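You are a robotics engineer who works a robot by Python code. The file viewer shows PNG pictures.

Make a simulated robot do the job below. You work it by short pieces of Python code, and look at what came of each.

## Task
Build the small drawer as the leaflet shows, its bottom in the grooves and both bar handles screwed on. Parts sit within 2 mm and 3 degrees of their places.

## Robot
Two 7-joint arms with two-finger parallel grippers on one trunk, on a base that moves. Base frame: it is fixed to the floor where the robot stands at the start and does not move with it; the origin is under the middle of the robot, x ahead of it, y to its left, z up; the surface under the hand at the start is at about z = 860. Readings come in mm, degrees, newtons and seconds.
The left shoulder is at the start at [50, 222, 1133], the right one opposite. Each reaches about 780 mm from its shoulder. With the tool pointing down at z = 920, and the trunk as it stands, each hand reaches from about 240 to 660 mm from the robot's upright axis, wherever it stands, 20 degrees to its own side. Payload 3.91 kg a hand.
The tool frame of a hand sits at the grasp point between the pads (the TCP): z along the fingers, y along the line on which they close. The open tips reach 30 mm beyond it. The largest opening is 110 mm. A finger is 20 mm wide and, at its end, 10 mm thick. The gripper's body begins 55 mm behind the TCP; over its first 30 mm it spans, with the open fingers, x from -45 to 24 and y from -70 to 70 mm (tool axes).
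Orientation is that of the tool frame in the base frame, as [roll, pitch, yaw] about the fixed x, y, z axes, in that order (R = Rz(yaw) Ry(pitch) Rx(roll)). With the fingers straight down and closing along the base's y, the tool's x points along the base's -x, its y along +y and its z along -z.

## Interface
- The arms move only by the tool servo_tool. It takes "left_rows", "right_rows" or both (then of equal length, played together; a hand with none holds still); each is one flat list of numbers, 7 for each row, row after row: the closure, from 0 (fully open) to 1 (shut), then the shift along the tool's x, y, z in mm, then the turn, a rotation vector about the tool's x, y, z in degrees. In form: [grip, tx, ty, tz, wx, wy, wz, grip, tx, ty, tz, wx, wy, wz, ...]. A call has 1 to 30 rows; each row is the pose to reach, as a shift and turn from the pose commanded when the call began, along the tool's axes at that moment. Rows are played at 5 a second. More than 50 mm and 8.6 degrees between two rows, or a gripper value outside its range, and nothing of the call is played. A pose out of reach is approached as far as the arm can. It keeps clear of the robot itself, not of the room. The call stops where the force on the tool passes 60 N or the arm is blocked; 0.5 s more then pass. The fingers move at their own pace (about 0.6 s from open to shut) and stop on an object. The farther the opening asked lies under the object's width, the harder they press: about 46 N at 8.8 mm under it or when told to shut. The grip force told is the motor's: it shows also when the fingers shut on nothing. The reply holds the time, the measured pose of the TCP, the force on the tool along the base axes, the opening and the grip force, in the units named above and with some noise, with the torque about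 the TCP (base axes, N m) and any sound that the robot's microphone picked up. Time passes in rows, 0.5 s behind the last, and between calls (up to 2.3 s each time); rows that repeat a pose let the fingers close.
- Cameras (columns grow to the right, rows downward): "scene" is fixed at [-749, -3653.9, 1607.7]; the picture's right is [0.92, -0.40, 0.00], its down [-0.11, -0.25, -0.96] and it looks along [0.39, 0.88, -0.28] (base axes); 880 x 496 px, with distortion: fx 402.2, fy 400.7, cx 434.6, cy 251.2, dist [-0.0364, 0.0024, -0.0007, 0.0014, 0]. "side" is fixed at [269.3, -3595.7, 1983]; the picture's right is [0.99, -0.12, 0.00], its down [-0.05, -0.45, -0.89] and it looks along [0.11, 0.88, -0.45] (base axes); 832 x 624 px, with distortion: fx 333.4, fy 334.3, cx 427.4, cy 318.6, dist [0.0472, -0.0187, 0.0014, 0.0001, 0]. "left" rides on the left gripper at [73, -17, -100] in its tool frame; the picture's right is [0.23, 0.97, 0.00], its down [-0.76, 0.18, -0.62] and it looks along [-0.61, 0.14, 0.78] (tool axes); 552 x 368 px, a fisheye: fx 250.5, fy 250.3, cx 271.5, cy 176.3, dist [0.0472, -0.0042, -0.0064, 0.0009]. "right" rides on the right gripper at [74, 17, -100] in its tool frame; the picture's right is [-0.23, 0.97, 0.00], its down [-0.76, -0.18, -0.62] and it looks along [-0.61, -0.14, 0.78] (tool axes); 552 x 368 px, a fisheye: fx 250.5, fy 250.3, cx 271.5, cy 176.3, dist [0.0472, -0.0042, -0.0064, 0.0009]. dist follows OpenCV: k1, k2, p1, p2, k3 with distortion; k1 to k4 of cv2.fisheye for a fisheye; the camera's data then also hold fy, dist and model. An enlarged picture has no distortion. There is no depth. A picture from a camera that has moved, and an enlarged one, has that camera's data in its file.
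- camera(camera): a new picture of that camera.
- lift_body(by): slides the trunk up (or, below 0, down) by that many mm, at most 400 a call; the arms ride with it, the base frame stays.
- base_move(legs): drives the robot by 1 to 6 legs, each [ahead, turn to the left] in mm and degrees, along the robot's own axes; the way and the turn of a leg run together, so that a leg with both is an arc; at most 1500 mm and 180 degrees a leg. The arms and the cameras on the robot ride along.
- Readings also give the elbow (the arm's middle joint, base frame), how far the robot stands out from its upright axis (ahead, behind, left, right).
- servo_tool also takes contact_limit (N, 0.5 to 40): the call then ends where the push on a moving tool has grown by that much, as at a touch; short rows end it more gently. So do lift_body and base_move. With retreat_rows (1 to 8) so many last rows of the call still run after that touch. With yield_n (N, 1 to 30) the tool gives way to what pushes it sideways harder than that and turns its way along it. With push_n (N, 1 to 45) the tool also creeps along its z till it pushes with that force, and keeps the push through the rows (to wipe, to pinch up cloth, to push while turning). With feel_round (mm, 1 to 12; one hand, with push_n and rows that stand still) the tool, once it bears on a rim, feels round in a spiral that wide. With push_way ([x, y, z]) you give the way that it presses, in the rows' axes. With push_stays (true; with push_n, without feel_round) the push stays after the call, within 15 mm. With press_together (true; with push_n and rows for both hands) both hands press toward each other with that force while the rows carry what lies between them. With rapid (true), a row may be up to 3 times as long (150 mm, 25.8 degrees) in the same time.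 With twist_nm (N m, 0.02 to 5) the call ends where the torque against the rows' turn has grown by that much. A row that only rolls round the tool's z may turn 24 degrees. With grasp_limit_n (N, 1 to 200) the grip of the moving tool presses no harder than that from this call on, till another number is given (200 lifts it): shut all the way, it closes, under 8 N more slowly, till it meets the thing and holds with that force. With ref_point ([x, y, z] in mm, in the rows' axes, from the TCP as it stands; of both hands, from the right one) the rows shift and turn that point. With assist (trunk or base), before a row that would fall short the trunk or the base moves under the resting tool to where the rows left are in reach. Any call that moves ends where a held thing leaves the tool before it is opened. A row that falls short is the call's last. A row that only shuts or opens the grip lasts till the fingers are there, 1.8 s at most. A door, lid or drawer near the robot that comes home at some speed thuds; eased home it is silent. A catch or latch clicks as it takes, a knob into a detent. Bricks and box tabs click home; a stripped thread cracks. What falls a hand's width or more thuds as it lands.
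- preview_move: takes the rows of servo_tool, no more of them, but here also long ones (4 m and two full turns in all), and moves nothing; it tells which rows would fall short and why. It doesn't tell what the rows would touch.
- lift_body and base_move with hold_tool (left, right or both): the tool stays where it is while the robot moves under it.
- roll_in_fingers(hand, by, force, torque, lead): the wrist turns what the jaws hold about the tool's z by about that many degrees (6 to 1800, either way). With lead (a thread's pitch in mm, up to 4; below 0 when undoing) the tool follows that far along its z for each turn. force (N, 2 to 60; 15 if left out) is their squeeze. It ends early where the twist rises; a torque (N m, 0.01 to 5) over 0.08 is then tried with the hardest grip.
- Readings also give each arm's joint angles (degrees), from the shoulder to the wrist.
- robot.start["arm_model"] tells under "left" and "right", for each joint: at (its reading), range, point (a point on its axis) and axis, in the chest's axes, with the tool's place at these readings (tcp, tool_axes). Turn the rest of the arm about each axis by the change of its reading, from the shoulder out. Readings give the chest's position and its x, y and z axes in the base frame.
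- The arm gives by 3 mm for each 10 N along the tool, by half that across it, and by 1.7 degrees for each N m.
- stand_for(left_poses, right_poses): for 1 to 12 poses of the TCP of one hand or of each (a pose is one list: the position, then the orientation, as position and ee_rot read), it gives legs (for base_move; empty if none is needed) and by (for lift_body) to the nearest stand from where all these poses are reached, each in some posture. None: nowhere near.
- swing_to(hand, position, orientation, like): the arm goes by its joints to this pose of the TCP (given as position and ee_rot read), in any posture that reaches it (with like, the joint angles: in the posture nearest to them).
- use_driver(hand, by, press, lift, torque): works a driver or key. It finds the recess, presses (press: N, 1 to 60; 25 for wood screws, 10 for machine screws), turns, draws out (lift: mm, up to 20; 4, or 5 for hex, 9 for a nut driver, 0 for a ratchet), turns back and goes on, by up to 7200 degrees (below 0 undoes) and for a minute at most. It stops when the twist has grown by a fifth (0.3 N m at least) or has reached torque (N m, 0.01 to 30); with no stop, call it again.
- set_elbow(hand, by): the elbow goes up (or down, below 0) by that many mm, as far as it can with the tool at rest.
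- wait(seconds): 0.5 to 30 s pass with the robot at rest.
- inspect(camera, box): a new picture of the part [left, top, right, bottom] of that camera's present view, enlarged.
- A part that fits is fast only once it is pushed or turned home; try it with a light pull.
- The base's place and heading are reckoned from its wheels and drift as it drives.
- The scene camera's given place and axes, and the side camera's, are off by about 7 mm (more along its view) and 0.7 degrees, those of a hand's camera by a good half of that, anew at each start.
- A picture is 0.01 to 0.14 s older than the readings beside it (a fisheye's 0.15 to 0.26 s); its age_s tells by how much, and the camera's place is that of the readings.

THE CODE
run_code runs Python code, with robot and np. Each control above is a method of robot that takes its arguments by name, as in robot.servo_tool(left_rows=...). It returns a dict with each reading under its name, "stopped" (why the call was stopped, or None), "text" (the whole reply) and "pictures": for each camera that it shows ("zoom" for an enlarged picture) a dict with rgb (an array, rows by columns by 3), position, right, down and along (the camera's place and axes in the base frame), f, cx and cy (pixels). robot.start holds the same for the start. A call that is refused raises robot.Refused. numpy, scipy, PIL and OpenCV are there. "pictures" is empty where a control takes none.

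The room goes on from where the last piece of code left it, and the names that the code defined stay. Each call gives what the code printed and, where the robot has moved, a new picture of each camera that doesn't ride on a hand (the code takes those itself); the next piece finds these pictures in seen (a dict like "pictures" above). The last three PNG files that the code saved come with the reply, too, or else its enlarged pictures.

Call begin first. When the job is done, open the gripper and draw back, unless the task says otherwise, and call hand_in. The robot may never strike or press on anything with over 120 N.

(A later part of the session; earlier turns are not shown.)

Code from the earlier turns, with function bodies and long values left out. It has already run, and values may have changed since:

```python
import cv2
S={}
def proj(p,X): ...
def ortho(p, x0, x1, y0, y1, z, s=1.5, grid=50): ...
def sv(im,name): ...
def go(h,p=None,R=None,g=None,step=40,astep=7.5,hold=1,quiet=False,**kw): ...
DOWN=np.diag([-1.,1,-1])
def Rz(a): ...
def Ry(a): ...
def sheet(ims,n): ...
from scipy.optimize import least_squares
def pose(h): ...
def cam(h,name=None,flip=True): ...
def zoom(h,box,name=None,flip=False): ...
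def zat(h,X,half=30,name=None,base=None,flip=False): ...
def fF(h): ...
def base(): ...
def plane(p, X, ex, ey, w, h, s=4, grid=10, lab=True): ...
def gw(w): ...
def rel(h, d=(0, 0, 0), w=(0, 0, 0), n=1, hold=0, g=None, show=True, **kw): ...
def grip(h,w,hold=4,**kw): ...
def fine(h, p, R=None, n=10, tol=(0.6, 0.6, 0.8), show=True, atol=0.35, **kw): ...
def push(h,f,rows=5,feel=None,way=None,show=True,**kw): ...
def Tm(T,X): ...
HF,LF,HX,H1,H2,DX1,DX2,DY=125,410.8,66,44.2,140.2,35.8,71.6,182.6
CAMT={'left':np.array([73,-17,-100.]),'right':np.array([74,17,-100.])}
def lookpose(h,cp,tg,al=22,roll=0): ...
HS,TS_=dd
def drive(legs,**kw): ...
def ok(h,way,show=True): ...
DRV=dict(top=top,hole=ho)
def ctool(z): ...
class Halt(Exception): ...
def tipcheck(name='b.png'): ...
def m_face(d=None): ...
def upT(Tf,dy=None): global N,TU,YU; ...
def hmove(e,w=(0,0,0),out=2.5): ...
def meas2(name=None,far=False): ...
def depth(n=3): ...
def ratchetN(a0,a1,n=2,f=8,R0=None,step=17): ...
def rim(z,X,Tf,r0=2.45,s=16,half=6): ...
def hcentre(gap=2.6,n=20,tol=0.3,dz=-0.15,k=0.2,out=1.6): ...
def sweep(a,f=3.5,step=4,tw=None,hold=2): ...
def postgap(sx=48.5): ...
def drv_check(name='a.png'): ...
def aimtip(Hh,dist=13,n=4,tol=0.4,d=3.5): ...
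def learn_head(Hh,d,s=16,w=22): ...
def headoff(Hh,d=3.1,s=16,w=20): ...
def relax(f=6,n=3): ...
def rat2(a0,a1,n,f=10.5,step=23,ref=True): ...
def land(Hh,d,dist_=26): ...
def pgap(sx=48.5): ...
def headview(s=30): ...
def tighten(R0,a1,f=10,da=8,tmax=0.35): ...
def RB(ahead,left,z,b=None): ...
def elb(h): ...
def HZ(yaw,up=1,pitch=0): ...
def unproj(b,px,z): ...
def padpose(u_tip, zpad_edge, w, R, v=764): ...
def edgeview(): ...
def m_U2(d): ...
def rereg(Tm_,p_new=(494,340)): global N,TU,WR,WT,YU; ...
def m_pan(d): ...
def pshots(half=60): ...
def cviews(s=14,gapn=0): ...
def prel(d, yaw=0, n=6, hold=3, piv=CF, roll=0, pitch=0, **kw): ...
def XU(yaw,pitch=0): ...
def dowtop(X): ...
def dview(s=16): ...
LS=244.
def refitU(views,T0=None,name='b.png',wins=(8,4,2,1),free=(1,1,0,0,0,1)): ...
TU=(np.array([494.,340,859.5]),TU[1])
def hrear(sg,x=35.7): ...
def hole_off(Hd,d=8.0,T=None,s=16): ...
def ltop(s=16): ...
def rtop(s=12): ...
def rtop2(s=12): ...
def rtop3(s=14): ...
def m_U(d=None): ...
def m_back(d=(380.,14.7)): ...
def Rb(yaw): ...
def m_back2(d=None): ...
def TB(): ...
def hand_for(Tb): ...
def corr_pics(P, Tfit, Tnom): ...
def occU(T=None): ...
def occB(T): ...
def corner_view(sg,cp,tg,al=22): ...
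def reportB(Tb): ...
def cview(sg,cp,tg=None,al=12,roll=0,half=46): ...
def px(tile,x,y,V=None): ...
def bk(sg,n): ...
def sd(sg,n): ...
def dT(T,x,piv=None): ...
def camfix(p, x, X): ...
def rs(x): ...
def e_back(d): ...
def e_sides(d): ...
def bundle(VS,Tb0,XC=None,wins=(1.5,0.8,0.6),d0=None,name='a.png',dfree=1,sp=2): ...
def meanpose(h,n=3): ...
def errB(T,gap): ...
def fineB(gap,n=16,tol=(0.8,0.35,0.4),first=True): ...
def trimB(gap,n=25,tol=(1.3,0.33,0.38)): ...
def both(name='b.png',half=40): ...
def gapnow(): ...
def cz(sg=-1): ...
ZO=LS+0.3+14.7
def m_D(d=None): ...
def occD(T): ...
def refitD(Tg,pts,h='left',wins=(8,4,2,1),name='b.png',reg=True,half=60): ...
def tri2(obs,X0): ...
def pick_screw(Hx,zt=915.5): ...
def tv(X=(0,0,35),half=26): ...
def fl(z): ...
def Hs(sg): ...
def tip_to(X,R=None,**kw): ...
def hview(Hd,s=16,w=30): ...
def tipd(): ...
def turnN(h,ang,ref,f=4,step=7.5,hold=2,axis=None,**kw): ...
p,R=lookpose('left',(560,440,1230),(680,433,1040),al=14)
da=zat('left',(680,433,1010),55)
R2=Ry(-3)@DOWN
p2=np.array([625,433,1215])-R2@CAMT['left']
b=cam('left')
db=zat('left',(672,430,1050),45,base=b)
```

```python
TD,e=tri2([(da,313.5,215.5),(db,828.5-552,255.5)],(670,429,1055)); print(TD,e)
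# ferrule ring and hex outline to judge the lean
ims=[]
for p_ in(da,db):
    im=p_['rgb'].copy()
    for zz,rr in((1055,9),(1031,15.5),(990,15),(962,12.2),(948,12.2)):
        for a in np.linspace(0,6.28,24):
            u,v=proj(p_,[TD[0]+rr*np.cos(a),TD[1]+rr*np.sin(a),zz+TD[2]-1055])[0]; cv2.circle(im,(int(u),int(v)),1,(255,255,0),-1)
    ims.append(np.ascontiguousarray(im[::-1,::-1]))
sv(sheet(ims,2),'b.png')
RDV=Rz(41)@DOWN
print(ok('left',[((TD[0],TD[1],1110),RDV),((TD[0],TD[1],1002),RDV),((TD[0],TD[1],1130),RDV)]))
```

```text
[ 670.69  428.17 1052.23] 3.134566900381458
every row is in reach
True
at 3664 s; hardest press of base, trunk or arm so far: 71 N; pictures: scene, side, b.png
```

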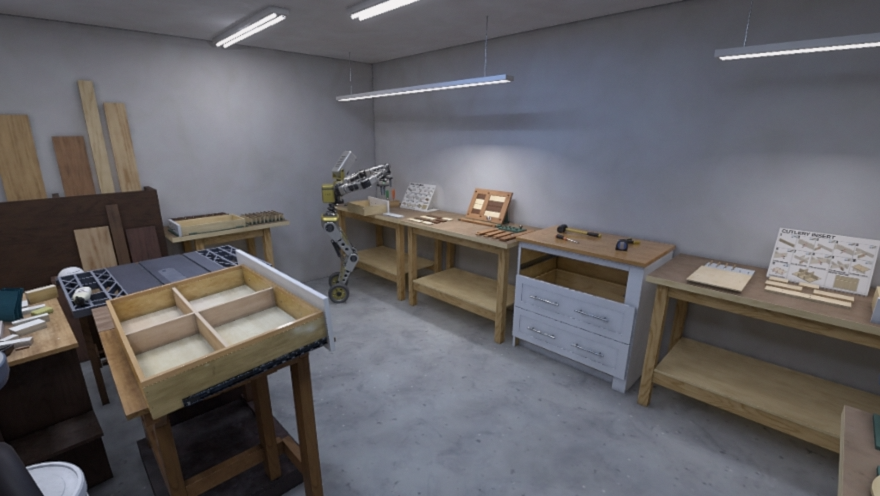

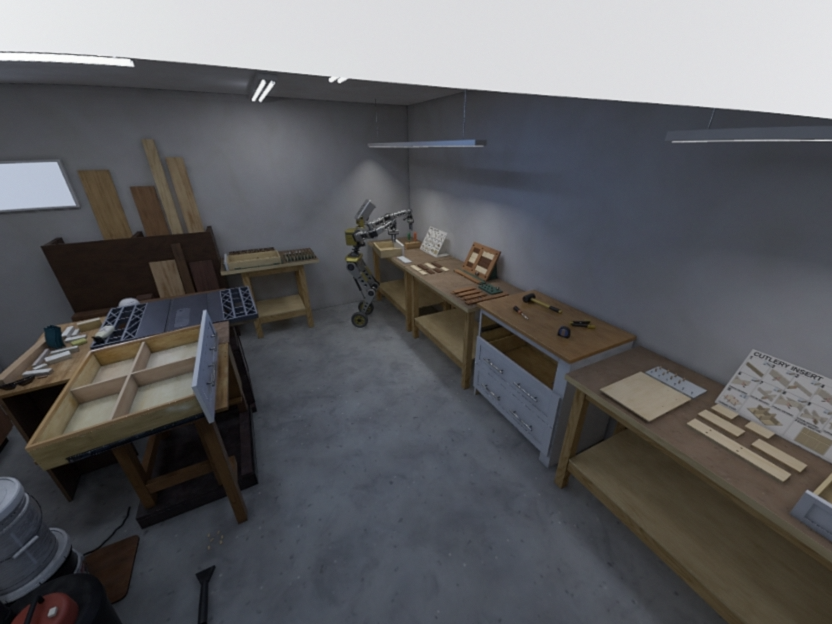

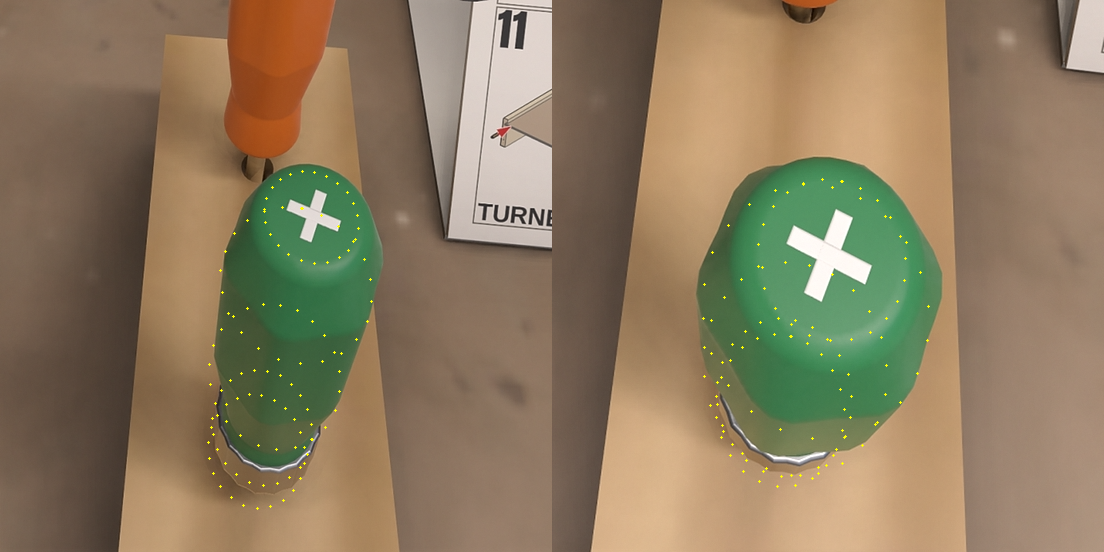

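```python
C=np.array([670.8,427.8])
go('left',(C[0],C[1],1105),RDV,g=gw(52),step=25,quiet=True)
fine('left',(C[0],C[1],1092),RDV,tol=(0.8,0.8,2),n=5)
r=go('left',(C[0],C[1],1008),RDV,step=15,contact_limit=4,hold=1)
if not r['stopped']:
    fine('left',(C[0],C[1],1006),RDV,tol=(0.5,0.5,1.5),n=8)
    for i in range(3):
        r=push('left',2.5,rows=6); 
        if fF('left')[2]>1.8: break
pc=cam('left','a.png'); zoom('side',[385,205,435,250],'c.png');
```

```text
tries 4 t=3670 stop=None | l p=[ 671.5  428.5 1093.1] z=[-0.    -0.002 -1.   ] x=[-0.75 -0.66  0.  ] F=[-0.5  1.   0.9] T=[ 0.04 -0.01  0.03] w=52.4 g=0
   hardest press of base, trunk or arm so far: 71 N
t=3674 stop=None | l p=[ 670.2  427.2 1005.8] z=[ 0. -0. -1.] x=[-0.75 -0.66  0.  ] F=[-0.5 -0.2  0. ] T=[-0.03  0.03  0.  ] w=52.4 g=0
   hardest press of base, trunk or arm so far: 71 N
tries 3 t=3677 stop=None | l p=[ 670.8  427.5 1006.9] z=[-0.    -0.002 -1.   ] x=[-0.75 -0.66  0.  ] F=[-0.2  0.7 -0.9] T=[ 0.01 -0.    0.01] w=52.4 g=0
   hardest press of base, trunk or arm so far: 71 N
t=3678 stop=None | l p=[ 670.9  428.6 1000.9] z=[ 0.002 -0.003 -1.   ] x=[-0.75 -0.66  0.  ] F=[0.  0.  0.9] T=[-0.03 -0.05 -0.02] w=52.4 g=0
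   hardest press of base, trunk or arm so far: 71 N
t=3680 stop=None | l p=[ 670.8  428.4 1000.9] z=[ 0.001 -0.001 -1.   ] x=[-0.75 -0.66  0.  ] F=[ 0.4 -0.5  2.6] T=[ 0.02 -0.05  0.03] w=52.4 g=0
   hardest press of base, trunk or arm so far: 71 N
at 3680 s; hardest press of base, trunk or arm so far: 71 N; pictures: scene, side, a.png, c.png
```

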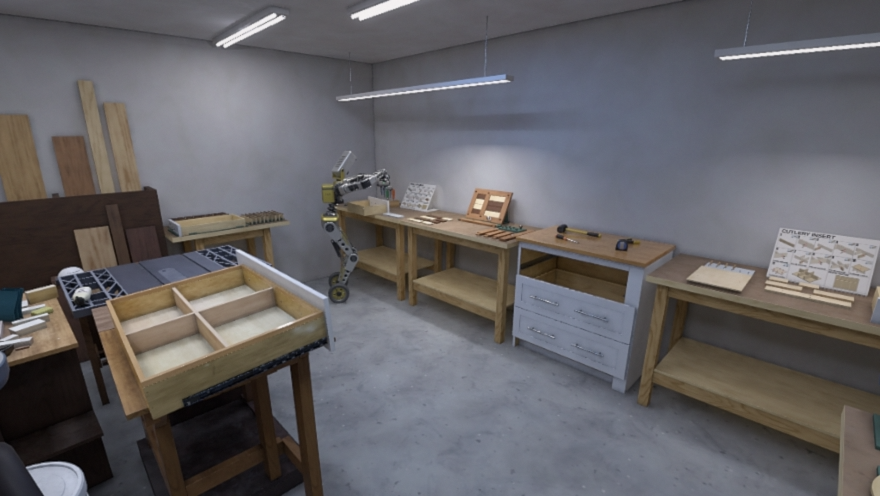

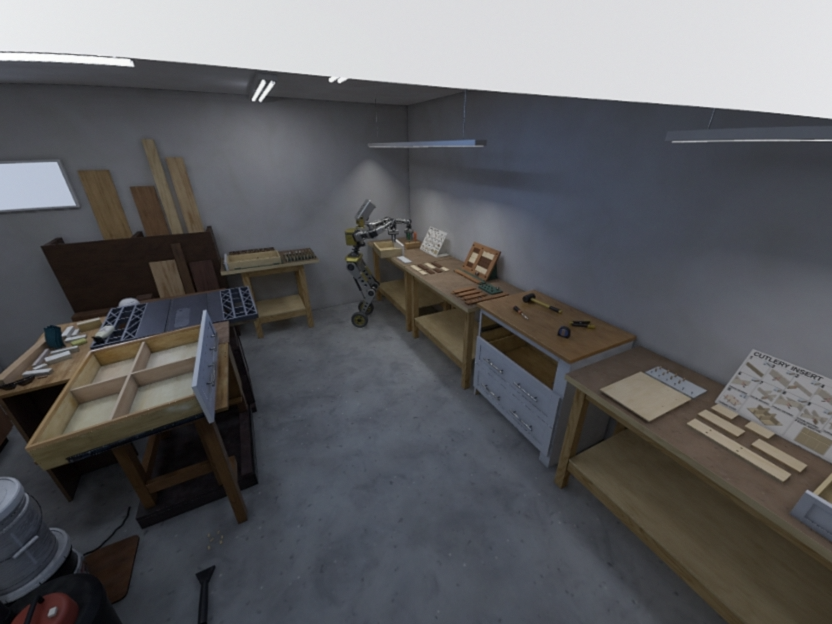

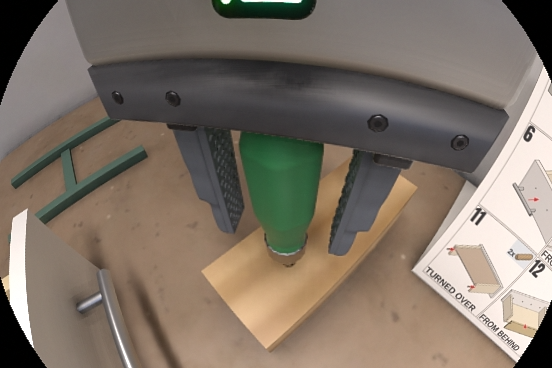

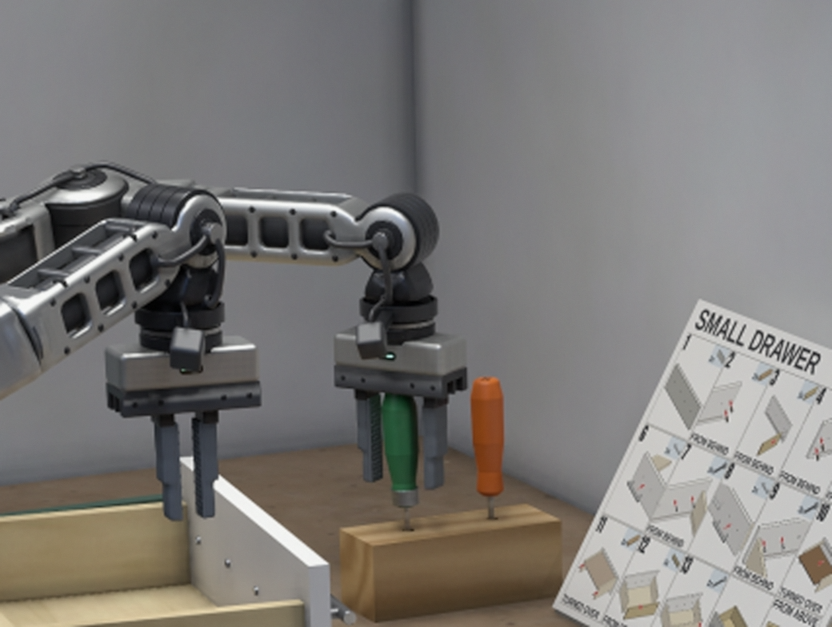

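```python
r=grip('left',33); r=rel('left',g=1,hold=5,grasp_limit_n=200)
DRV['grip4']=pose('left'); DRV['base4']=base().copy(); DRV['pic4']=cam('left')
r=rel('left',(0,0,12),n=4,hold=1)
r=rel('left',(0,0,78),n=8,hold=3)
zt=tv((0,0,120),30); zb_=zat('left',(671,428,928),30)
sv(sheet([fl(zt),fl(zb_)],2),'b.png'); zoom('side',[385,205,435,250],'c.png');
```

```text
t=3681 stop=None | l p=[ 670.7  428.2 1001. ] z=[-0.005  0.    -1.   ] x=[-0.75 -0.66  0.  ] F=[ 0.3 -0.5  2.9] T=[-0.   -0.02 -0.02] w=33.2 g=0
   hardest press of base, trunk or arm so far: 71 N
t=3683 stop=None | l p=[ 670.8  428.3 1000.9] z=[-0.004  0.001 -1.   ] x=[-0.75 -0.66  0.  ] F=[-0.3 -1.2  2.8] T=[-0.13  0.06 -0.03] w=26.8 g=46
   hardest press of base, trunk or arm so far: 71 N
t=3684 stop=None | l p=[ 671.4  428.2 1011.5] z=[-0.001  0.004 -1.   ] x=[-0.75 -0.66 -0.  ] F=[-0.  -0.6 -0.6] T=[-0.01  0.08 -0.04] w=26.8 g=45
   hardest press of base, trunk or arm so far: 71 N
t=3686 stop=None | l p=[ 671.5  426.5 1088.6] z=[ 0.     0.005 -1.   ] x=[-0.75 -0.66 -0.  ] F=[ 0.5  0.3 -0.2] T=[-0.01 -0.03  0.04] w=26.8 g=46
   hardest press of base, trunk or arm so far: 71 N
at 3686 s; hardest press of base, trunk or arm so far: 71 N; pictures: scene, side, b.png, c.png
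```

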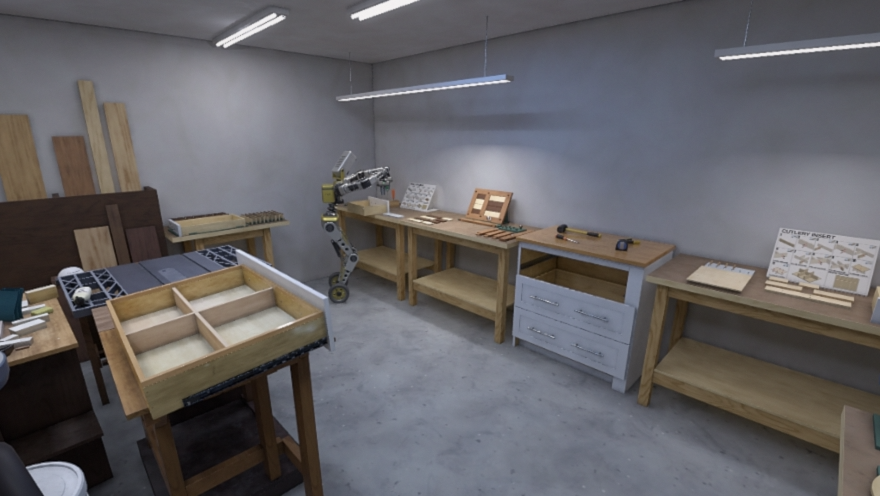

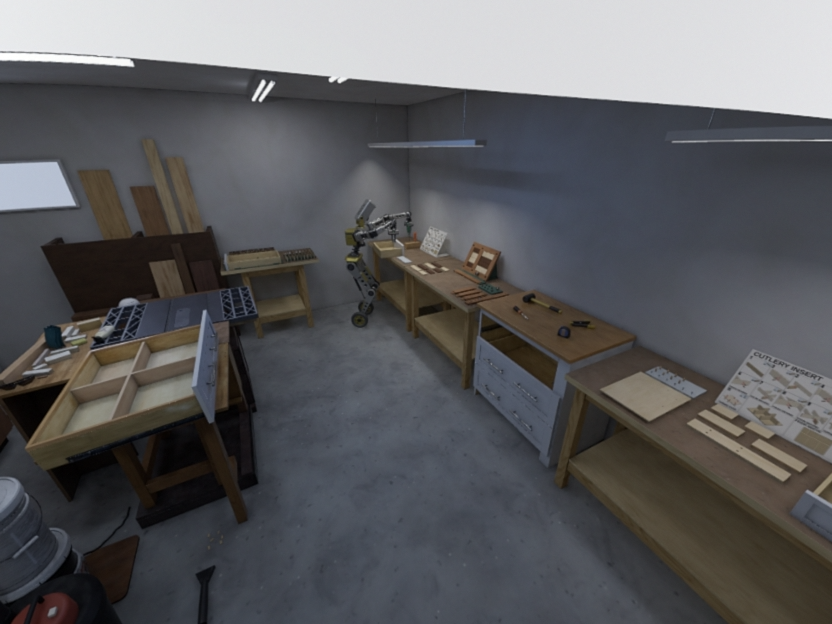

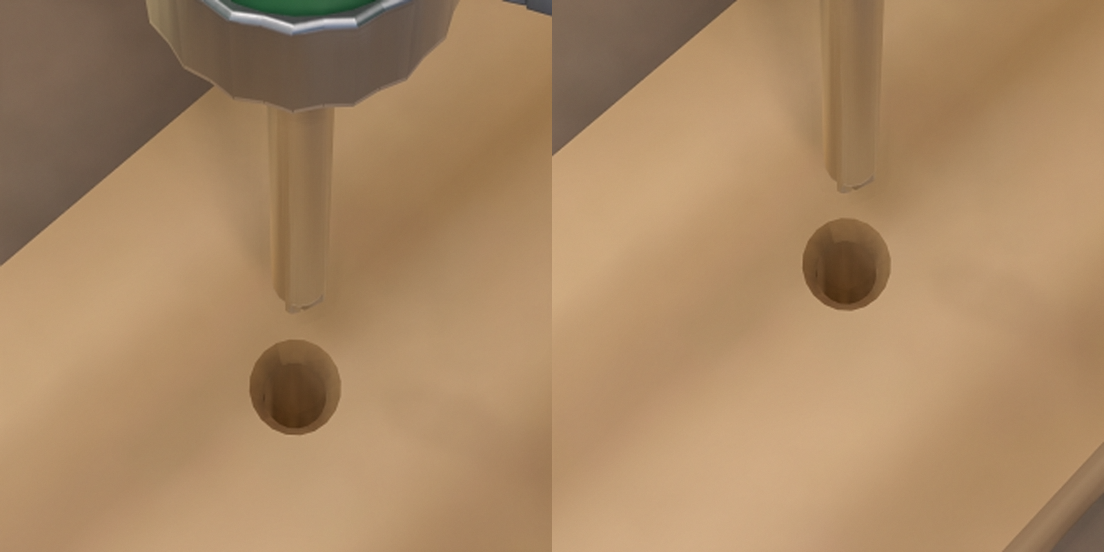

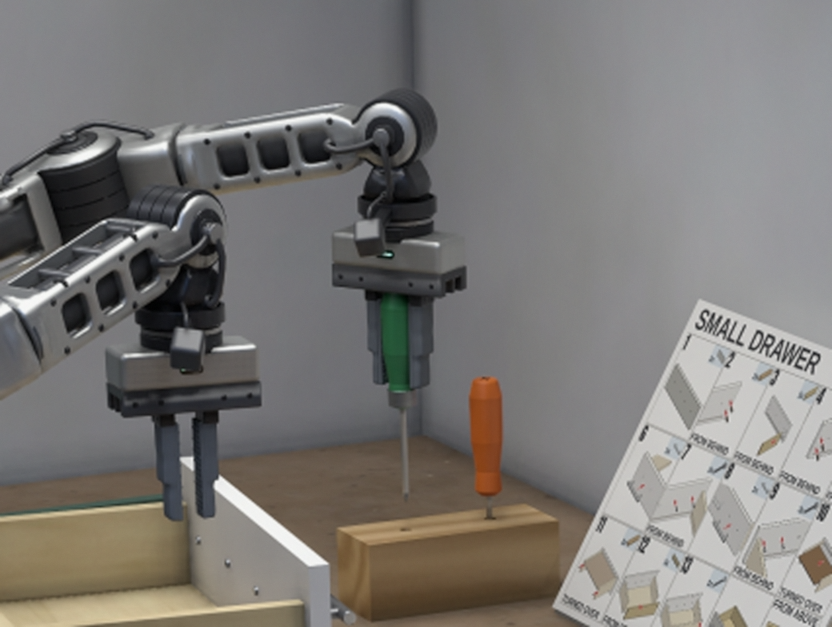

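```python
def onplane(p,x,y,X0,e1,e2):
    f=lambda q:proj(p,np.array(X0)+q[0]*np.array(e1)+q[1]*np.array(e2))[0]-np.array([551-x,551-y]); q=least_squares(f,[0.,0.]).x; return np.array(X0)+q[0]*np.array(e1)+q[1]*np.array(e2)
DRV['hole4']=onplane(zb_,846.5-552,264.5,(671,428,928.5),(1,0,0),(0,1,0)); print(DRV['hole4'])
go('left',(671,428,1165),RDV,step=25,quiet=True)
go('left',(470,330,1190),XU(-90,90),step=30,quiet=True)
go('left',(440,300,1190),XU(0,90),step=30,hold=3); print(S['left_joint angles'])
tl=pose('left'); X=Tm(tl,(0,0,125))
for cp in((440,40,1085),(400,40,1085),(440,20,1100)):
    p,R=lookpose('right',cp,X,al=10); print(p.round(),ok('right',[(p+[0,-20,10],R),(p,R)],show=False))
print(pose('right'))
```

```text
[672.48 426.71 928.5 ]
t=3693 stop=None | l p=[ 438.9  301.3 1188.3] z=[-0.     0.002 -1.   ] x=[1. 0. 0.] F=[ 0.1  0.3 -0.1] T=[ 0.02  0.04 -0.02] w=26.8 g=46
   hardest press of base, trunk or arm so far: 71 N
[145.2, 31.6, -118.8, 93.4, -45.1, 93.5, 75.6]
[ 456.  156. 1131.] True
[ 434.  152. 1131.] True
[ 457.  138. 1141.] True
(array([ 338.42,  -36.52, 1109.1 ]), array([[ 0.  , -1.  , -0.01],
       [-1.  , -0.  , -0.03],
       [ 0.03,  0.01, -1.  ]]))
at 3693 s; hardest press of base, trunk or arm so far: 71 N; pictures: scene, side
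```

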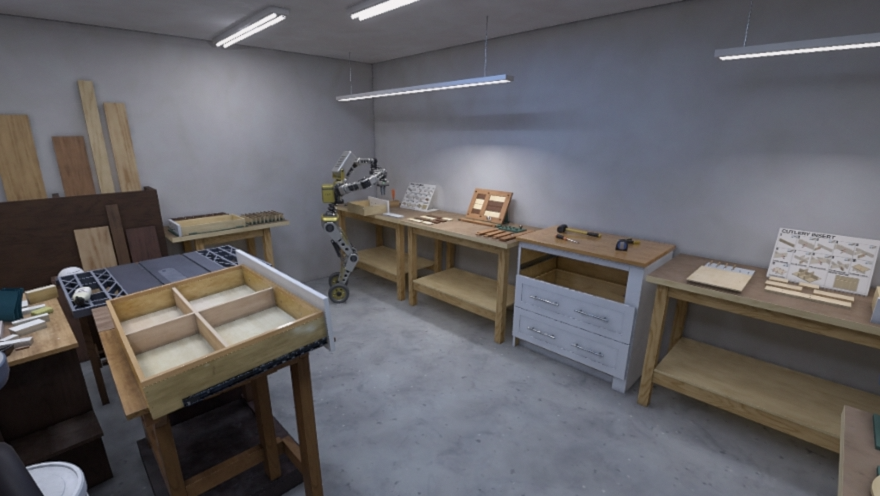

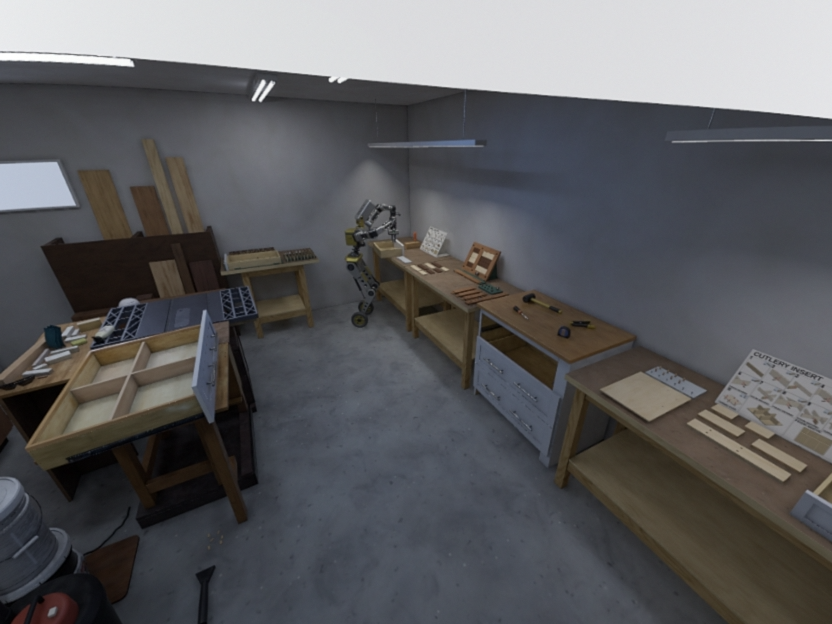

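```python
p,R=lookpose('right',(440,50,1085),X,al=10)
go('right',p+[0,-20,10],R,step=30,quiet=True); go('right',p,R,hold=3,quiet=True)
TS4=[]; ims=[]
for a in(0,-90,-180,90):
    if a==90: go('left',(440,300,1190),XU(-90,90),quiet=True); go('left',(440,300,1190),XU(0,90),quiet=True)
    go('left',(440,300,1190),XU(a if a!=90 else 60,90),hold=4,quiet=True); tl=pose('left')
    zr=zat('right',Tm(tl,(0,0,125)),24); TS4.append((zr,tl))
    ims.append(plane(zr,Tm(tl,(0,0,125)),(1,0,0),(0,0,-1),20,30,18,5))
sv(sheet(ims,4),'b.png'); print(S['left_joint angles'])
```

```text
[148.3, 29.9, -123.1, 93.2, -42.4, 91.4, 133.0]
at 3712 s; hardest press of base, trunk or arm so far: 71 N; pictures: scene, side, b.png
```

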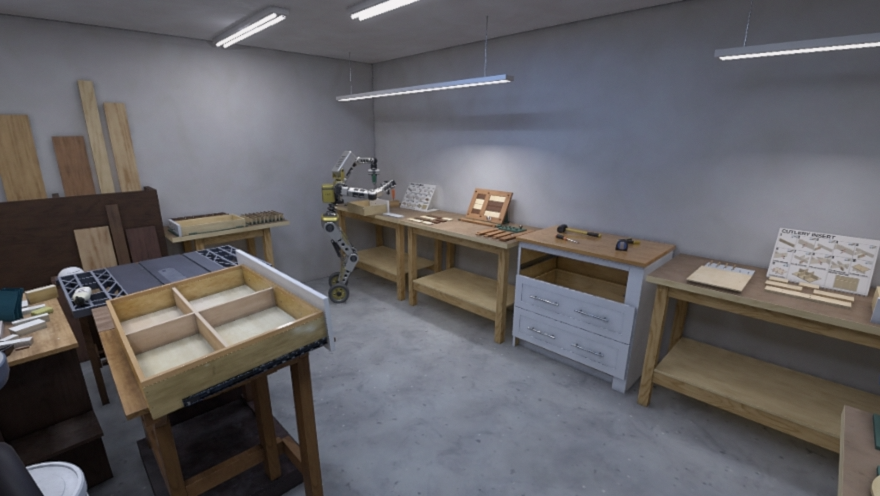

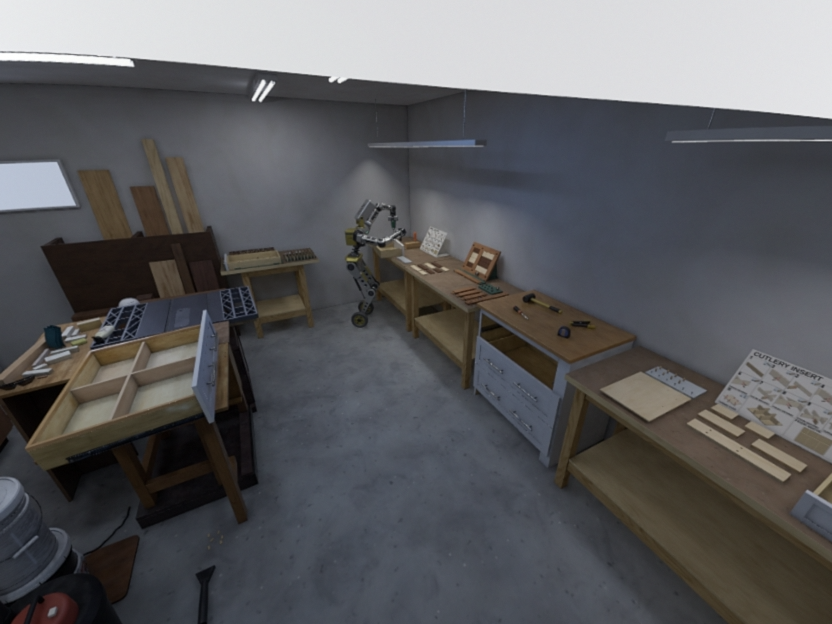

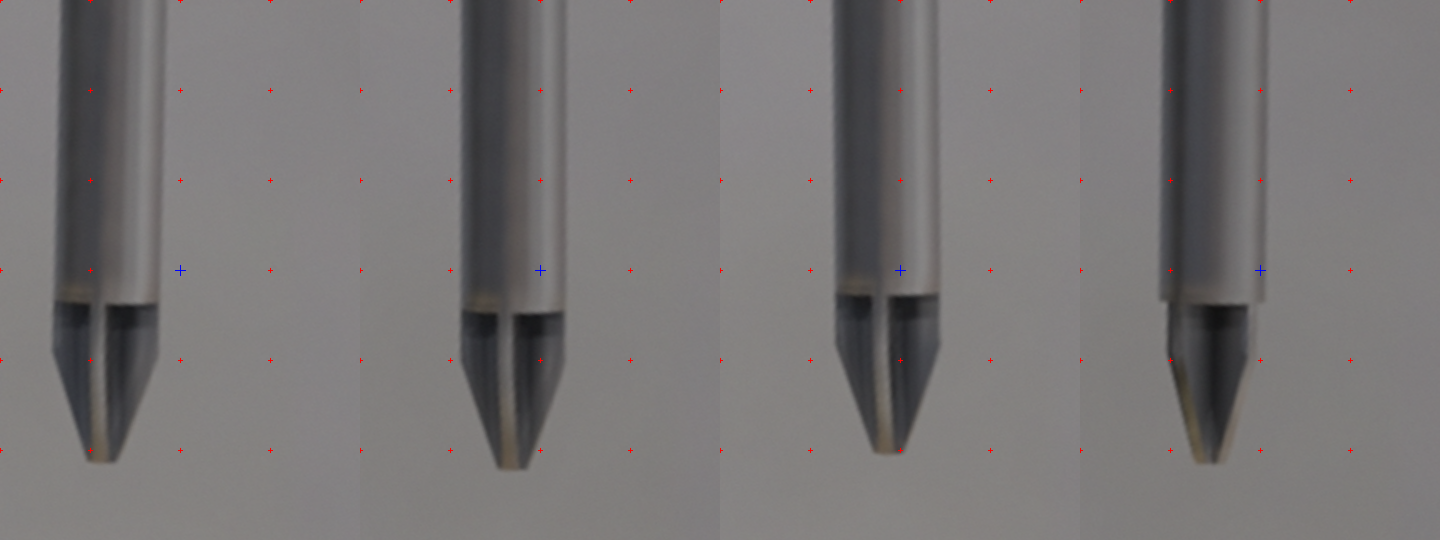

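```python
DT=np.array([-1.7,-0.3,135.6]); RPT=[-1.7,-0.3,135.6]
go('right',(440,130,1140),pose('right')[1],quiet=True)
go('right',RB(450,-200,1110),XU(base()[2]-65,88),step=35,quiet=True)
go('left',RB(420,150,1190),XU(base()[2]-25,90),step=35,quiet=True); print(S['left_joint angles'],S['right_joint angles'])
b=base(); r=drive([[0,81-b[2]],[-272,0],[0,-16]])
RH=XU(0,0)
print(ok('left',[((20,500,1120),XU(20,45)),((20,500,980),RH),((60,522,928),RH),((100,522,928),RH)]))
print(ok('right',[((330,522,1020),XU(0,90)),((300,522,915),XU(0,90))]))
```

```text
[131.7, 32.9, -102.4, 87.9, -55.5, 102.3, 29.8] [110.7, 41.8, -88.3, 92.5, 104.9, -105.4, -62.3]
t=3727 stop=None | l p=[   5.1  497.4 1189.7] z=[ 0.001 -0.006 -1.   ] x=[ 0.73  0.69 -0.  ] F=[-0.1 -0.7 -0.5] T=[0.02 0.01 0.  ] w=26.7 g=46 | r p=[ 341.6  399.7 1108.7] z=[ 0.033 -0.002 -0.999] x=[1.   0.06 0.03] F=[ 0.5 -0.3 -0.8] T=[0.03 0.   0.01] w=15.0 g=0
   hardest press of base, trunk or arm so far: 71 N
base [-16.45  51.09  68.36] out [518.0, 293.0, 435.0, 469.0]
every row is in reach
True
every row is in reach
True
at 3727 s; hardest press of base, trunk or arm so far: 71 N; pictures: scene, side
```

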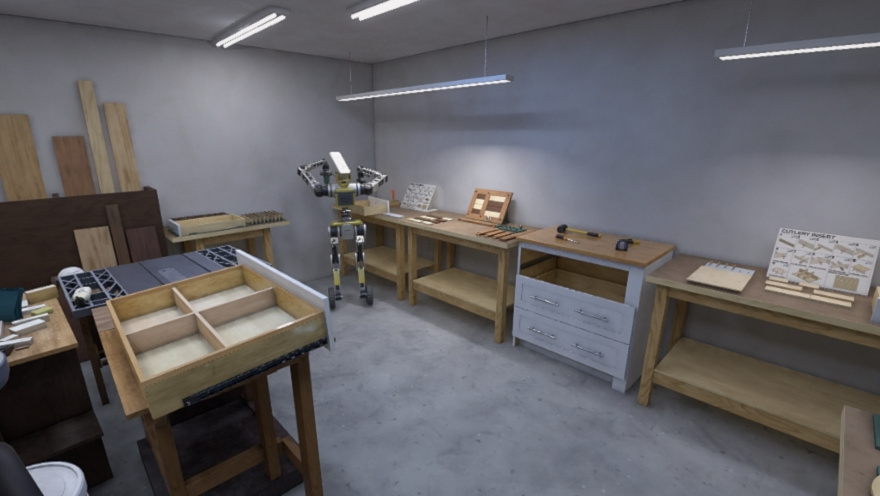

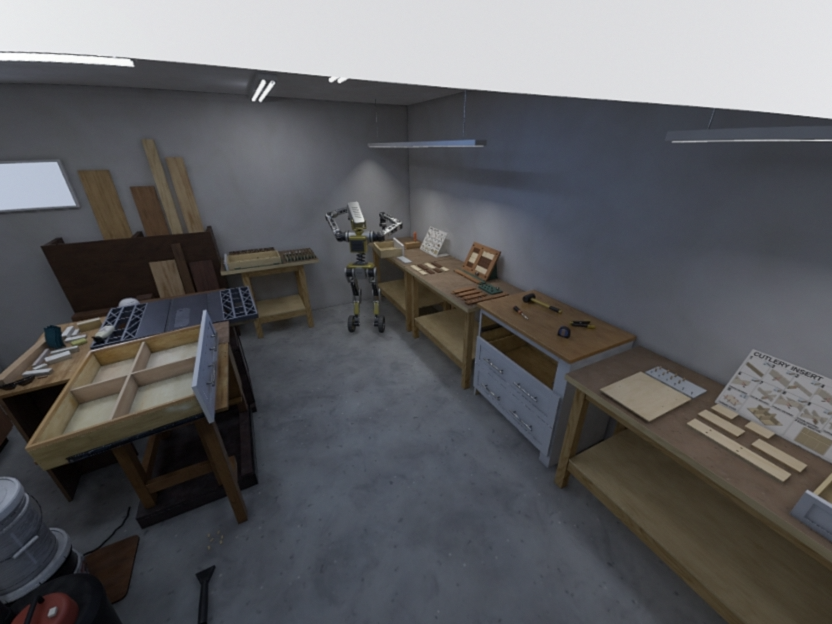

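```python
go('right',(350,480,1070),XU(0,90),step=30,hold=3,g=gw(36)); pr=cam('right','a.png')
sv(ortho(pr,150,520,330,650,948.7,s=2,grid=20),'c.png')
```

```text
t=3728 stop=None | r p=[ 348.3  480.6 1070.4] z=[-0.     0.002 -1.   ] x=[1. 0. 0.] F=[ 0.6 -0.4  0.7] T=[ 0.02 -0.   -0.03] w=36.0 g=0
   hardest press of base, trunk or arm so far: 71 N
at 3728 s; hardest press of base, trunk or arm so far: 71 N; pictures: scene, side, a.png, c.png
```

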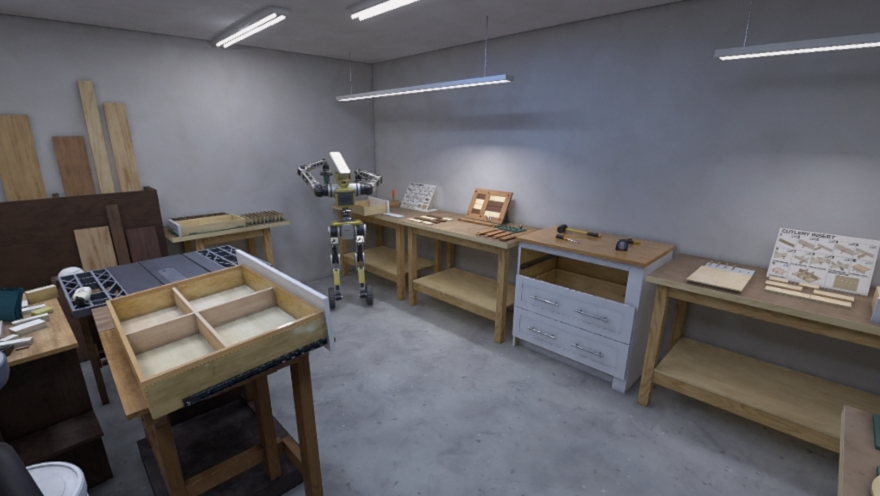

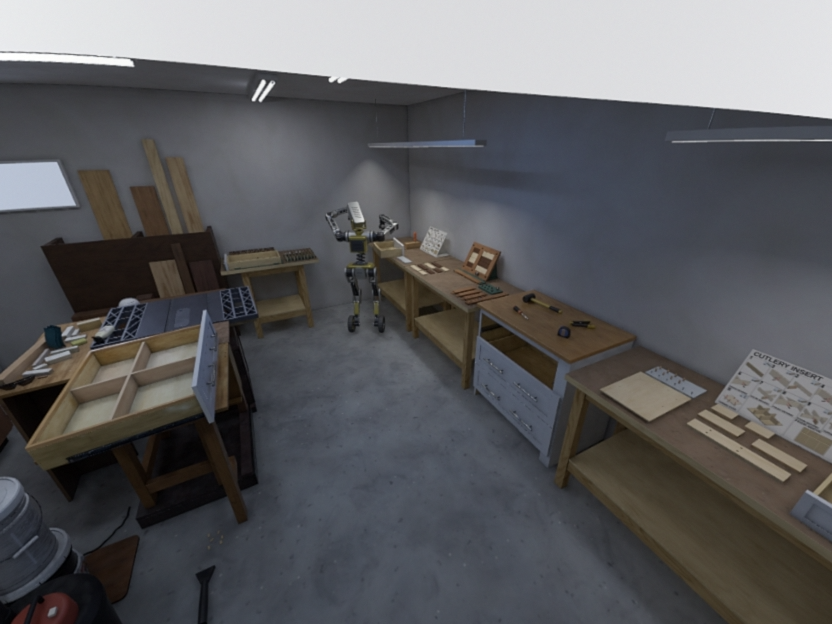

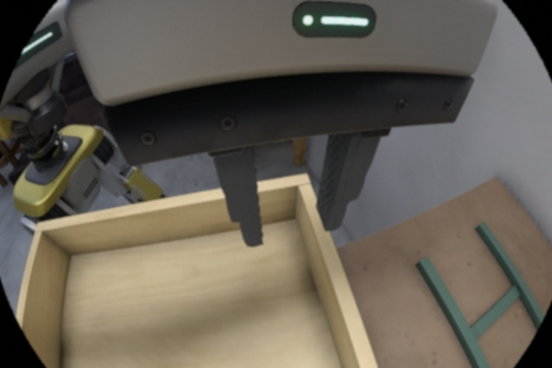

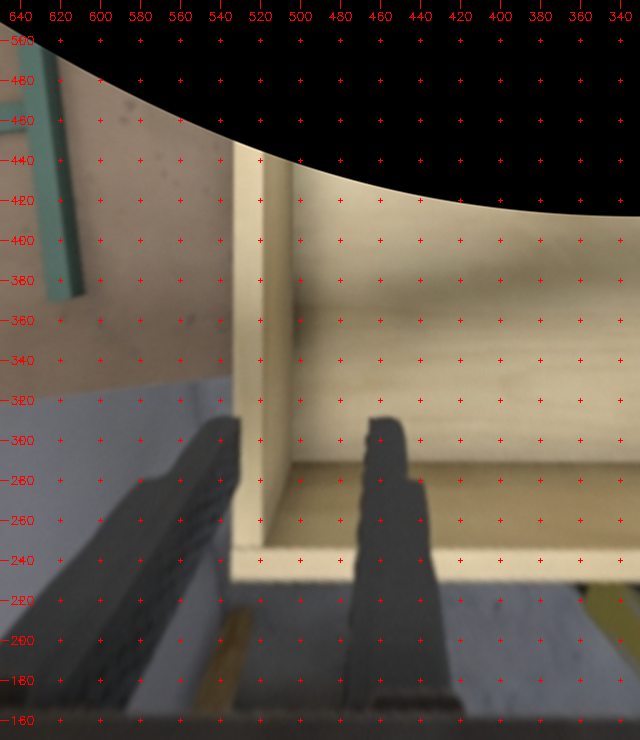

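```python
refitD((TU[0]+[-4,4,0],TU[1]),[(HS,DY,LS),(HS,DY,110),(HS,0,LS),(HS,-DY,LS-30)],h='right',wins=(5,3,1.5))
RS_=XU(0,90)
def back_side(sg,u=300):
    v=340+sg*DY
    go('right',(u,v,1000),RS_,step=30,quiet=True,g=gw(36))
    fine('right',(u,v,992),RS_,tol=(2,0.7,2),n=5)
    r=go('right',(u,v,915),RS_,step=18,contact_limit=4)
    if r['stopped']: raise Halt('touch')
    fine('right',(u,v,915),RS_,tol=(2,0.5,1.5),n=6)
    grip('right',18); rel('right',g=1,hold=5,grasp_limit_n=200)
back_side(1); cam('right','a.png'); print(S['right_joint angles'])
```

```text
fit n=552 med=0.36 in0.4=59% dx [-1.79 -1.26  0.  ] dw [ 0.    0.   -0.23] dims []
rereg yaw -0.23 TU [494.  340.  859.5] base [-9.5  46.36 68.59]
tries 1 t=3731 stop=None | r p=[299.9 522.7 991.8] z=[ 0.002  0.    -1.   ] x=[1. 0. 0.] F=[0.2 0.1 0.3] T=[-0.02  0.01  0.02] w=36.0 g=0
   hardest press of base, trunk or arm so far: 71 N
t=3734 stop=None | r p=[303.  522.3 915.5] z=[ 0.002  0.    -1.   ] x=[1. 0. 0.] F=[-0.2  0.1 -0.6] T=[-0.04  0.01  0.  ] w=36.0 g=0
   hardest press of base, trunk or arm so far: 71 N
tries 3 t=3737 stop=None | r p=[300.4 522.2 914.9] z=[ 0.002 -0.003 -1.   ] x=[ 1. -0.  0.] F=[-0.7  0.3 -0.5] T=[-0.   -0.02 -0.01] w=36.0 g=0
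   hardest press of base, trunk or arm so far: 71 N
t=3739 stop=None | r p=[300.4 522.2 914.8] z=[ 0.002 -0.003 -1.   ] x=[ 1. -0.  0.] F=[ 0.6 -0.   0.8] T=[ 0.   -0.04 -0.01] w=18.4 g=0
   hardest press of base, trunk or arm so far: 71 N
t=3740 stop=None | r p=[300.4 522.3 914.7] z=[ 0.002  0.    -1.   ] x=[1. 0. 0.] F=[ 0.4 -0.3  0. ] T=[ 0.23 -0.12  0.04] w=14.6 g=46
   hardest press of base, trunk or arm so far: 71 N
[88.4, 19.1, -94.8, 64.6, 90.8, -84.5, -66.2]
at 3740 s; hardest press of base, trunk or arm so far: 71 N; pictures: scene, side, b.png, a.png
```

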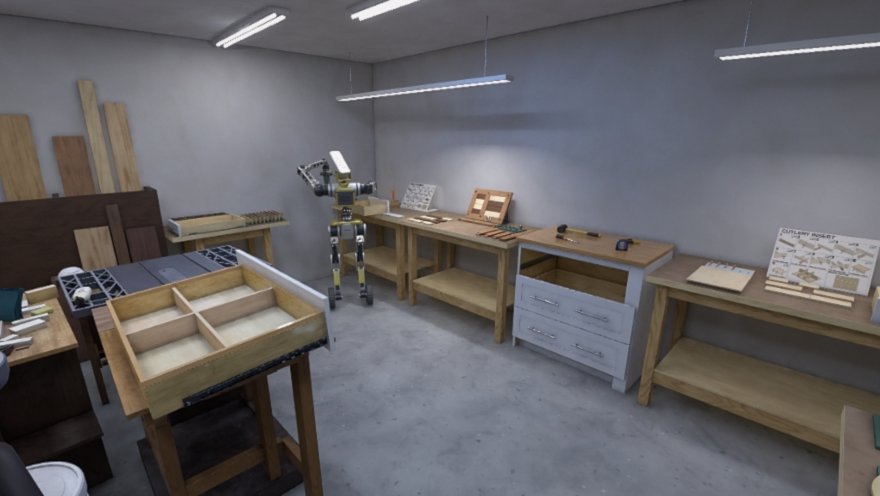

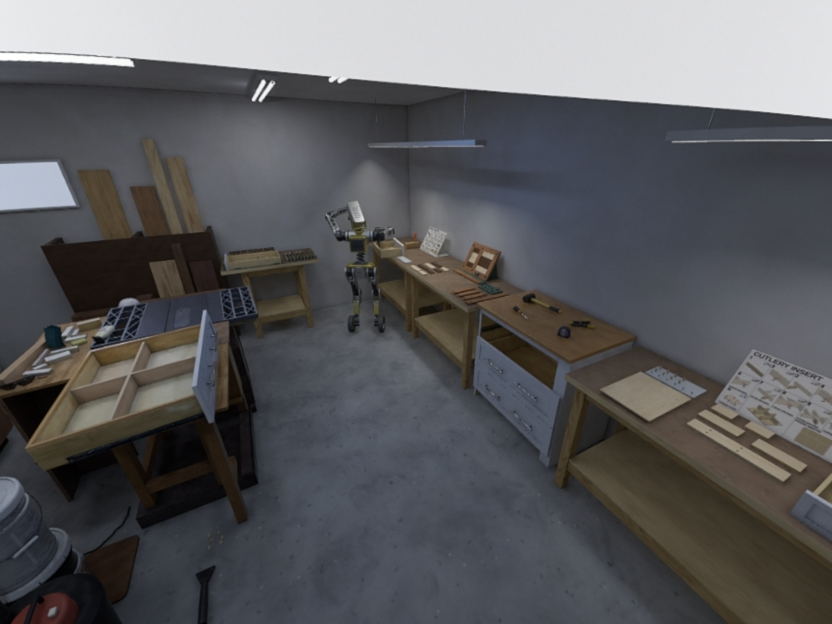

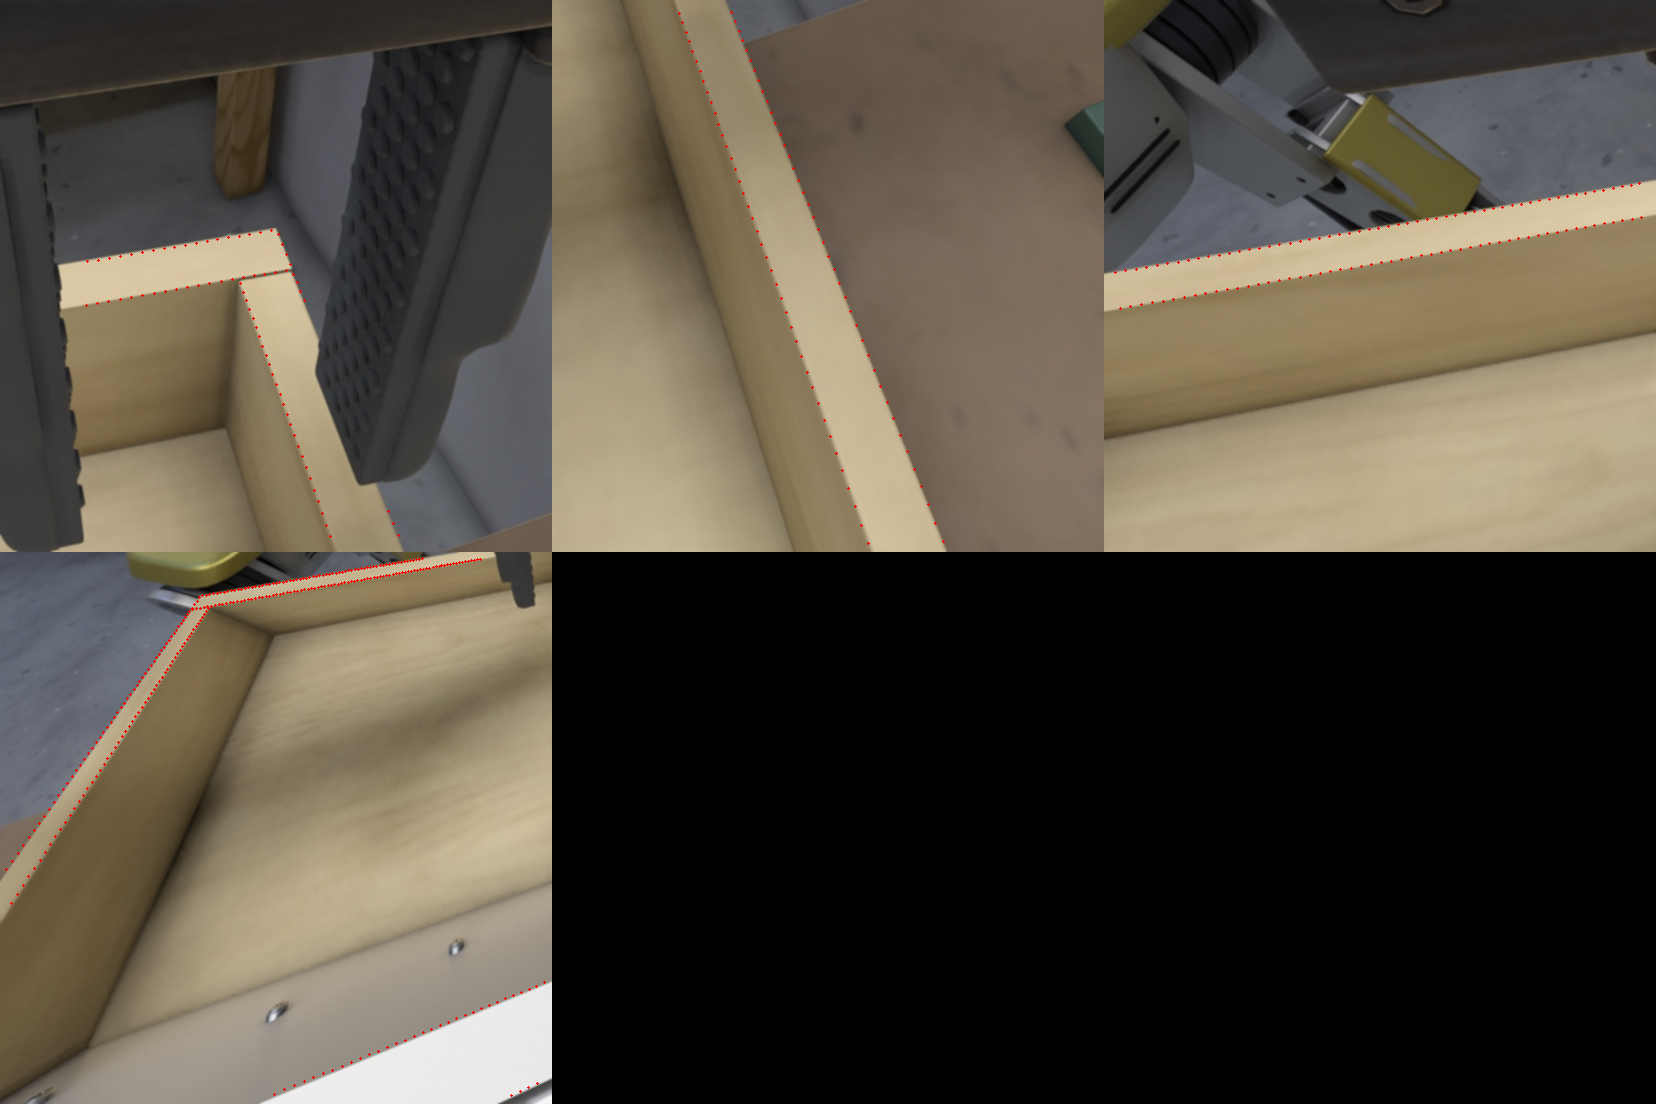

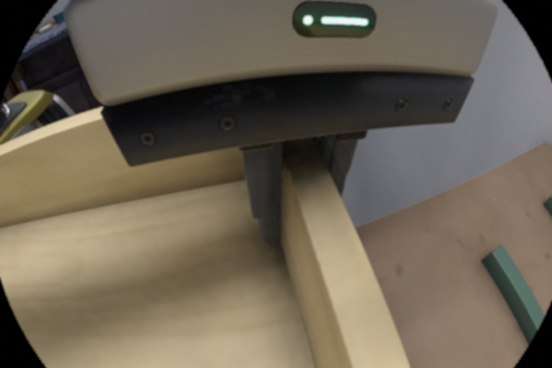

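```python
go('left',(10,505,1110),XU(20,45),step=30,quiet=True)
go('left',(20,515,980),RH,step=30,quiet=True); print(S['left_joint angles'],elb('left'))
HH=Tm(TU,(68,DY,ZO+18))
go('left',HH+[-40,0,0]-RH@DT,RH,step=20,quiet=True)
fine('left',HH+[-22,0,0]-RH@DT,RH,tol=(1.5,0.8,0.8),n=5); print(S['left_joint angles'],elb('left'),S["left joints allow a turn about the tool's z of"])
b=cam('left'); tl=ctool(b); z=zat('left',HH,18,base=b)
sv(sheet([plane(z,HH,(0,-1,0),(0,0,-1),24,24,23,2),np.ascontiguousarray(z['rgb'])],2),'b.png'); print(Tm(tl,DT)-HH); zoom('side',[310,190,430,280],'c.png');
```

```text
[39.3, 66.0, -60.7, 107.6, -4.8, 31.5, -112.0] [-405.  360. 1045.]
tries 1 t=3748 stop=None | l p=[ 60.1 522.4 928.8] z=[1.    0.002 0.003] x=[-0.  0.  1.] F=[ 0.8 -0.1 -0.4] T=[0.04 0.05 0.01] w=26.7 g=46
   hardest press of base, trunk or arm so far: 71 N
[37.2, 54.8, -62.2, 98.5, -8.2, 31.2, -115.5] [-366.  374. 1004.] [100.0, -340.0]
[-22.19  -0.01   0.46]
at 3748 s; hardest press of base, trunk or arm so far: 71 N; pictures: scene, side, b.png, c.png
```

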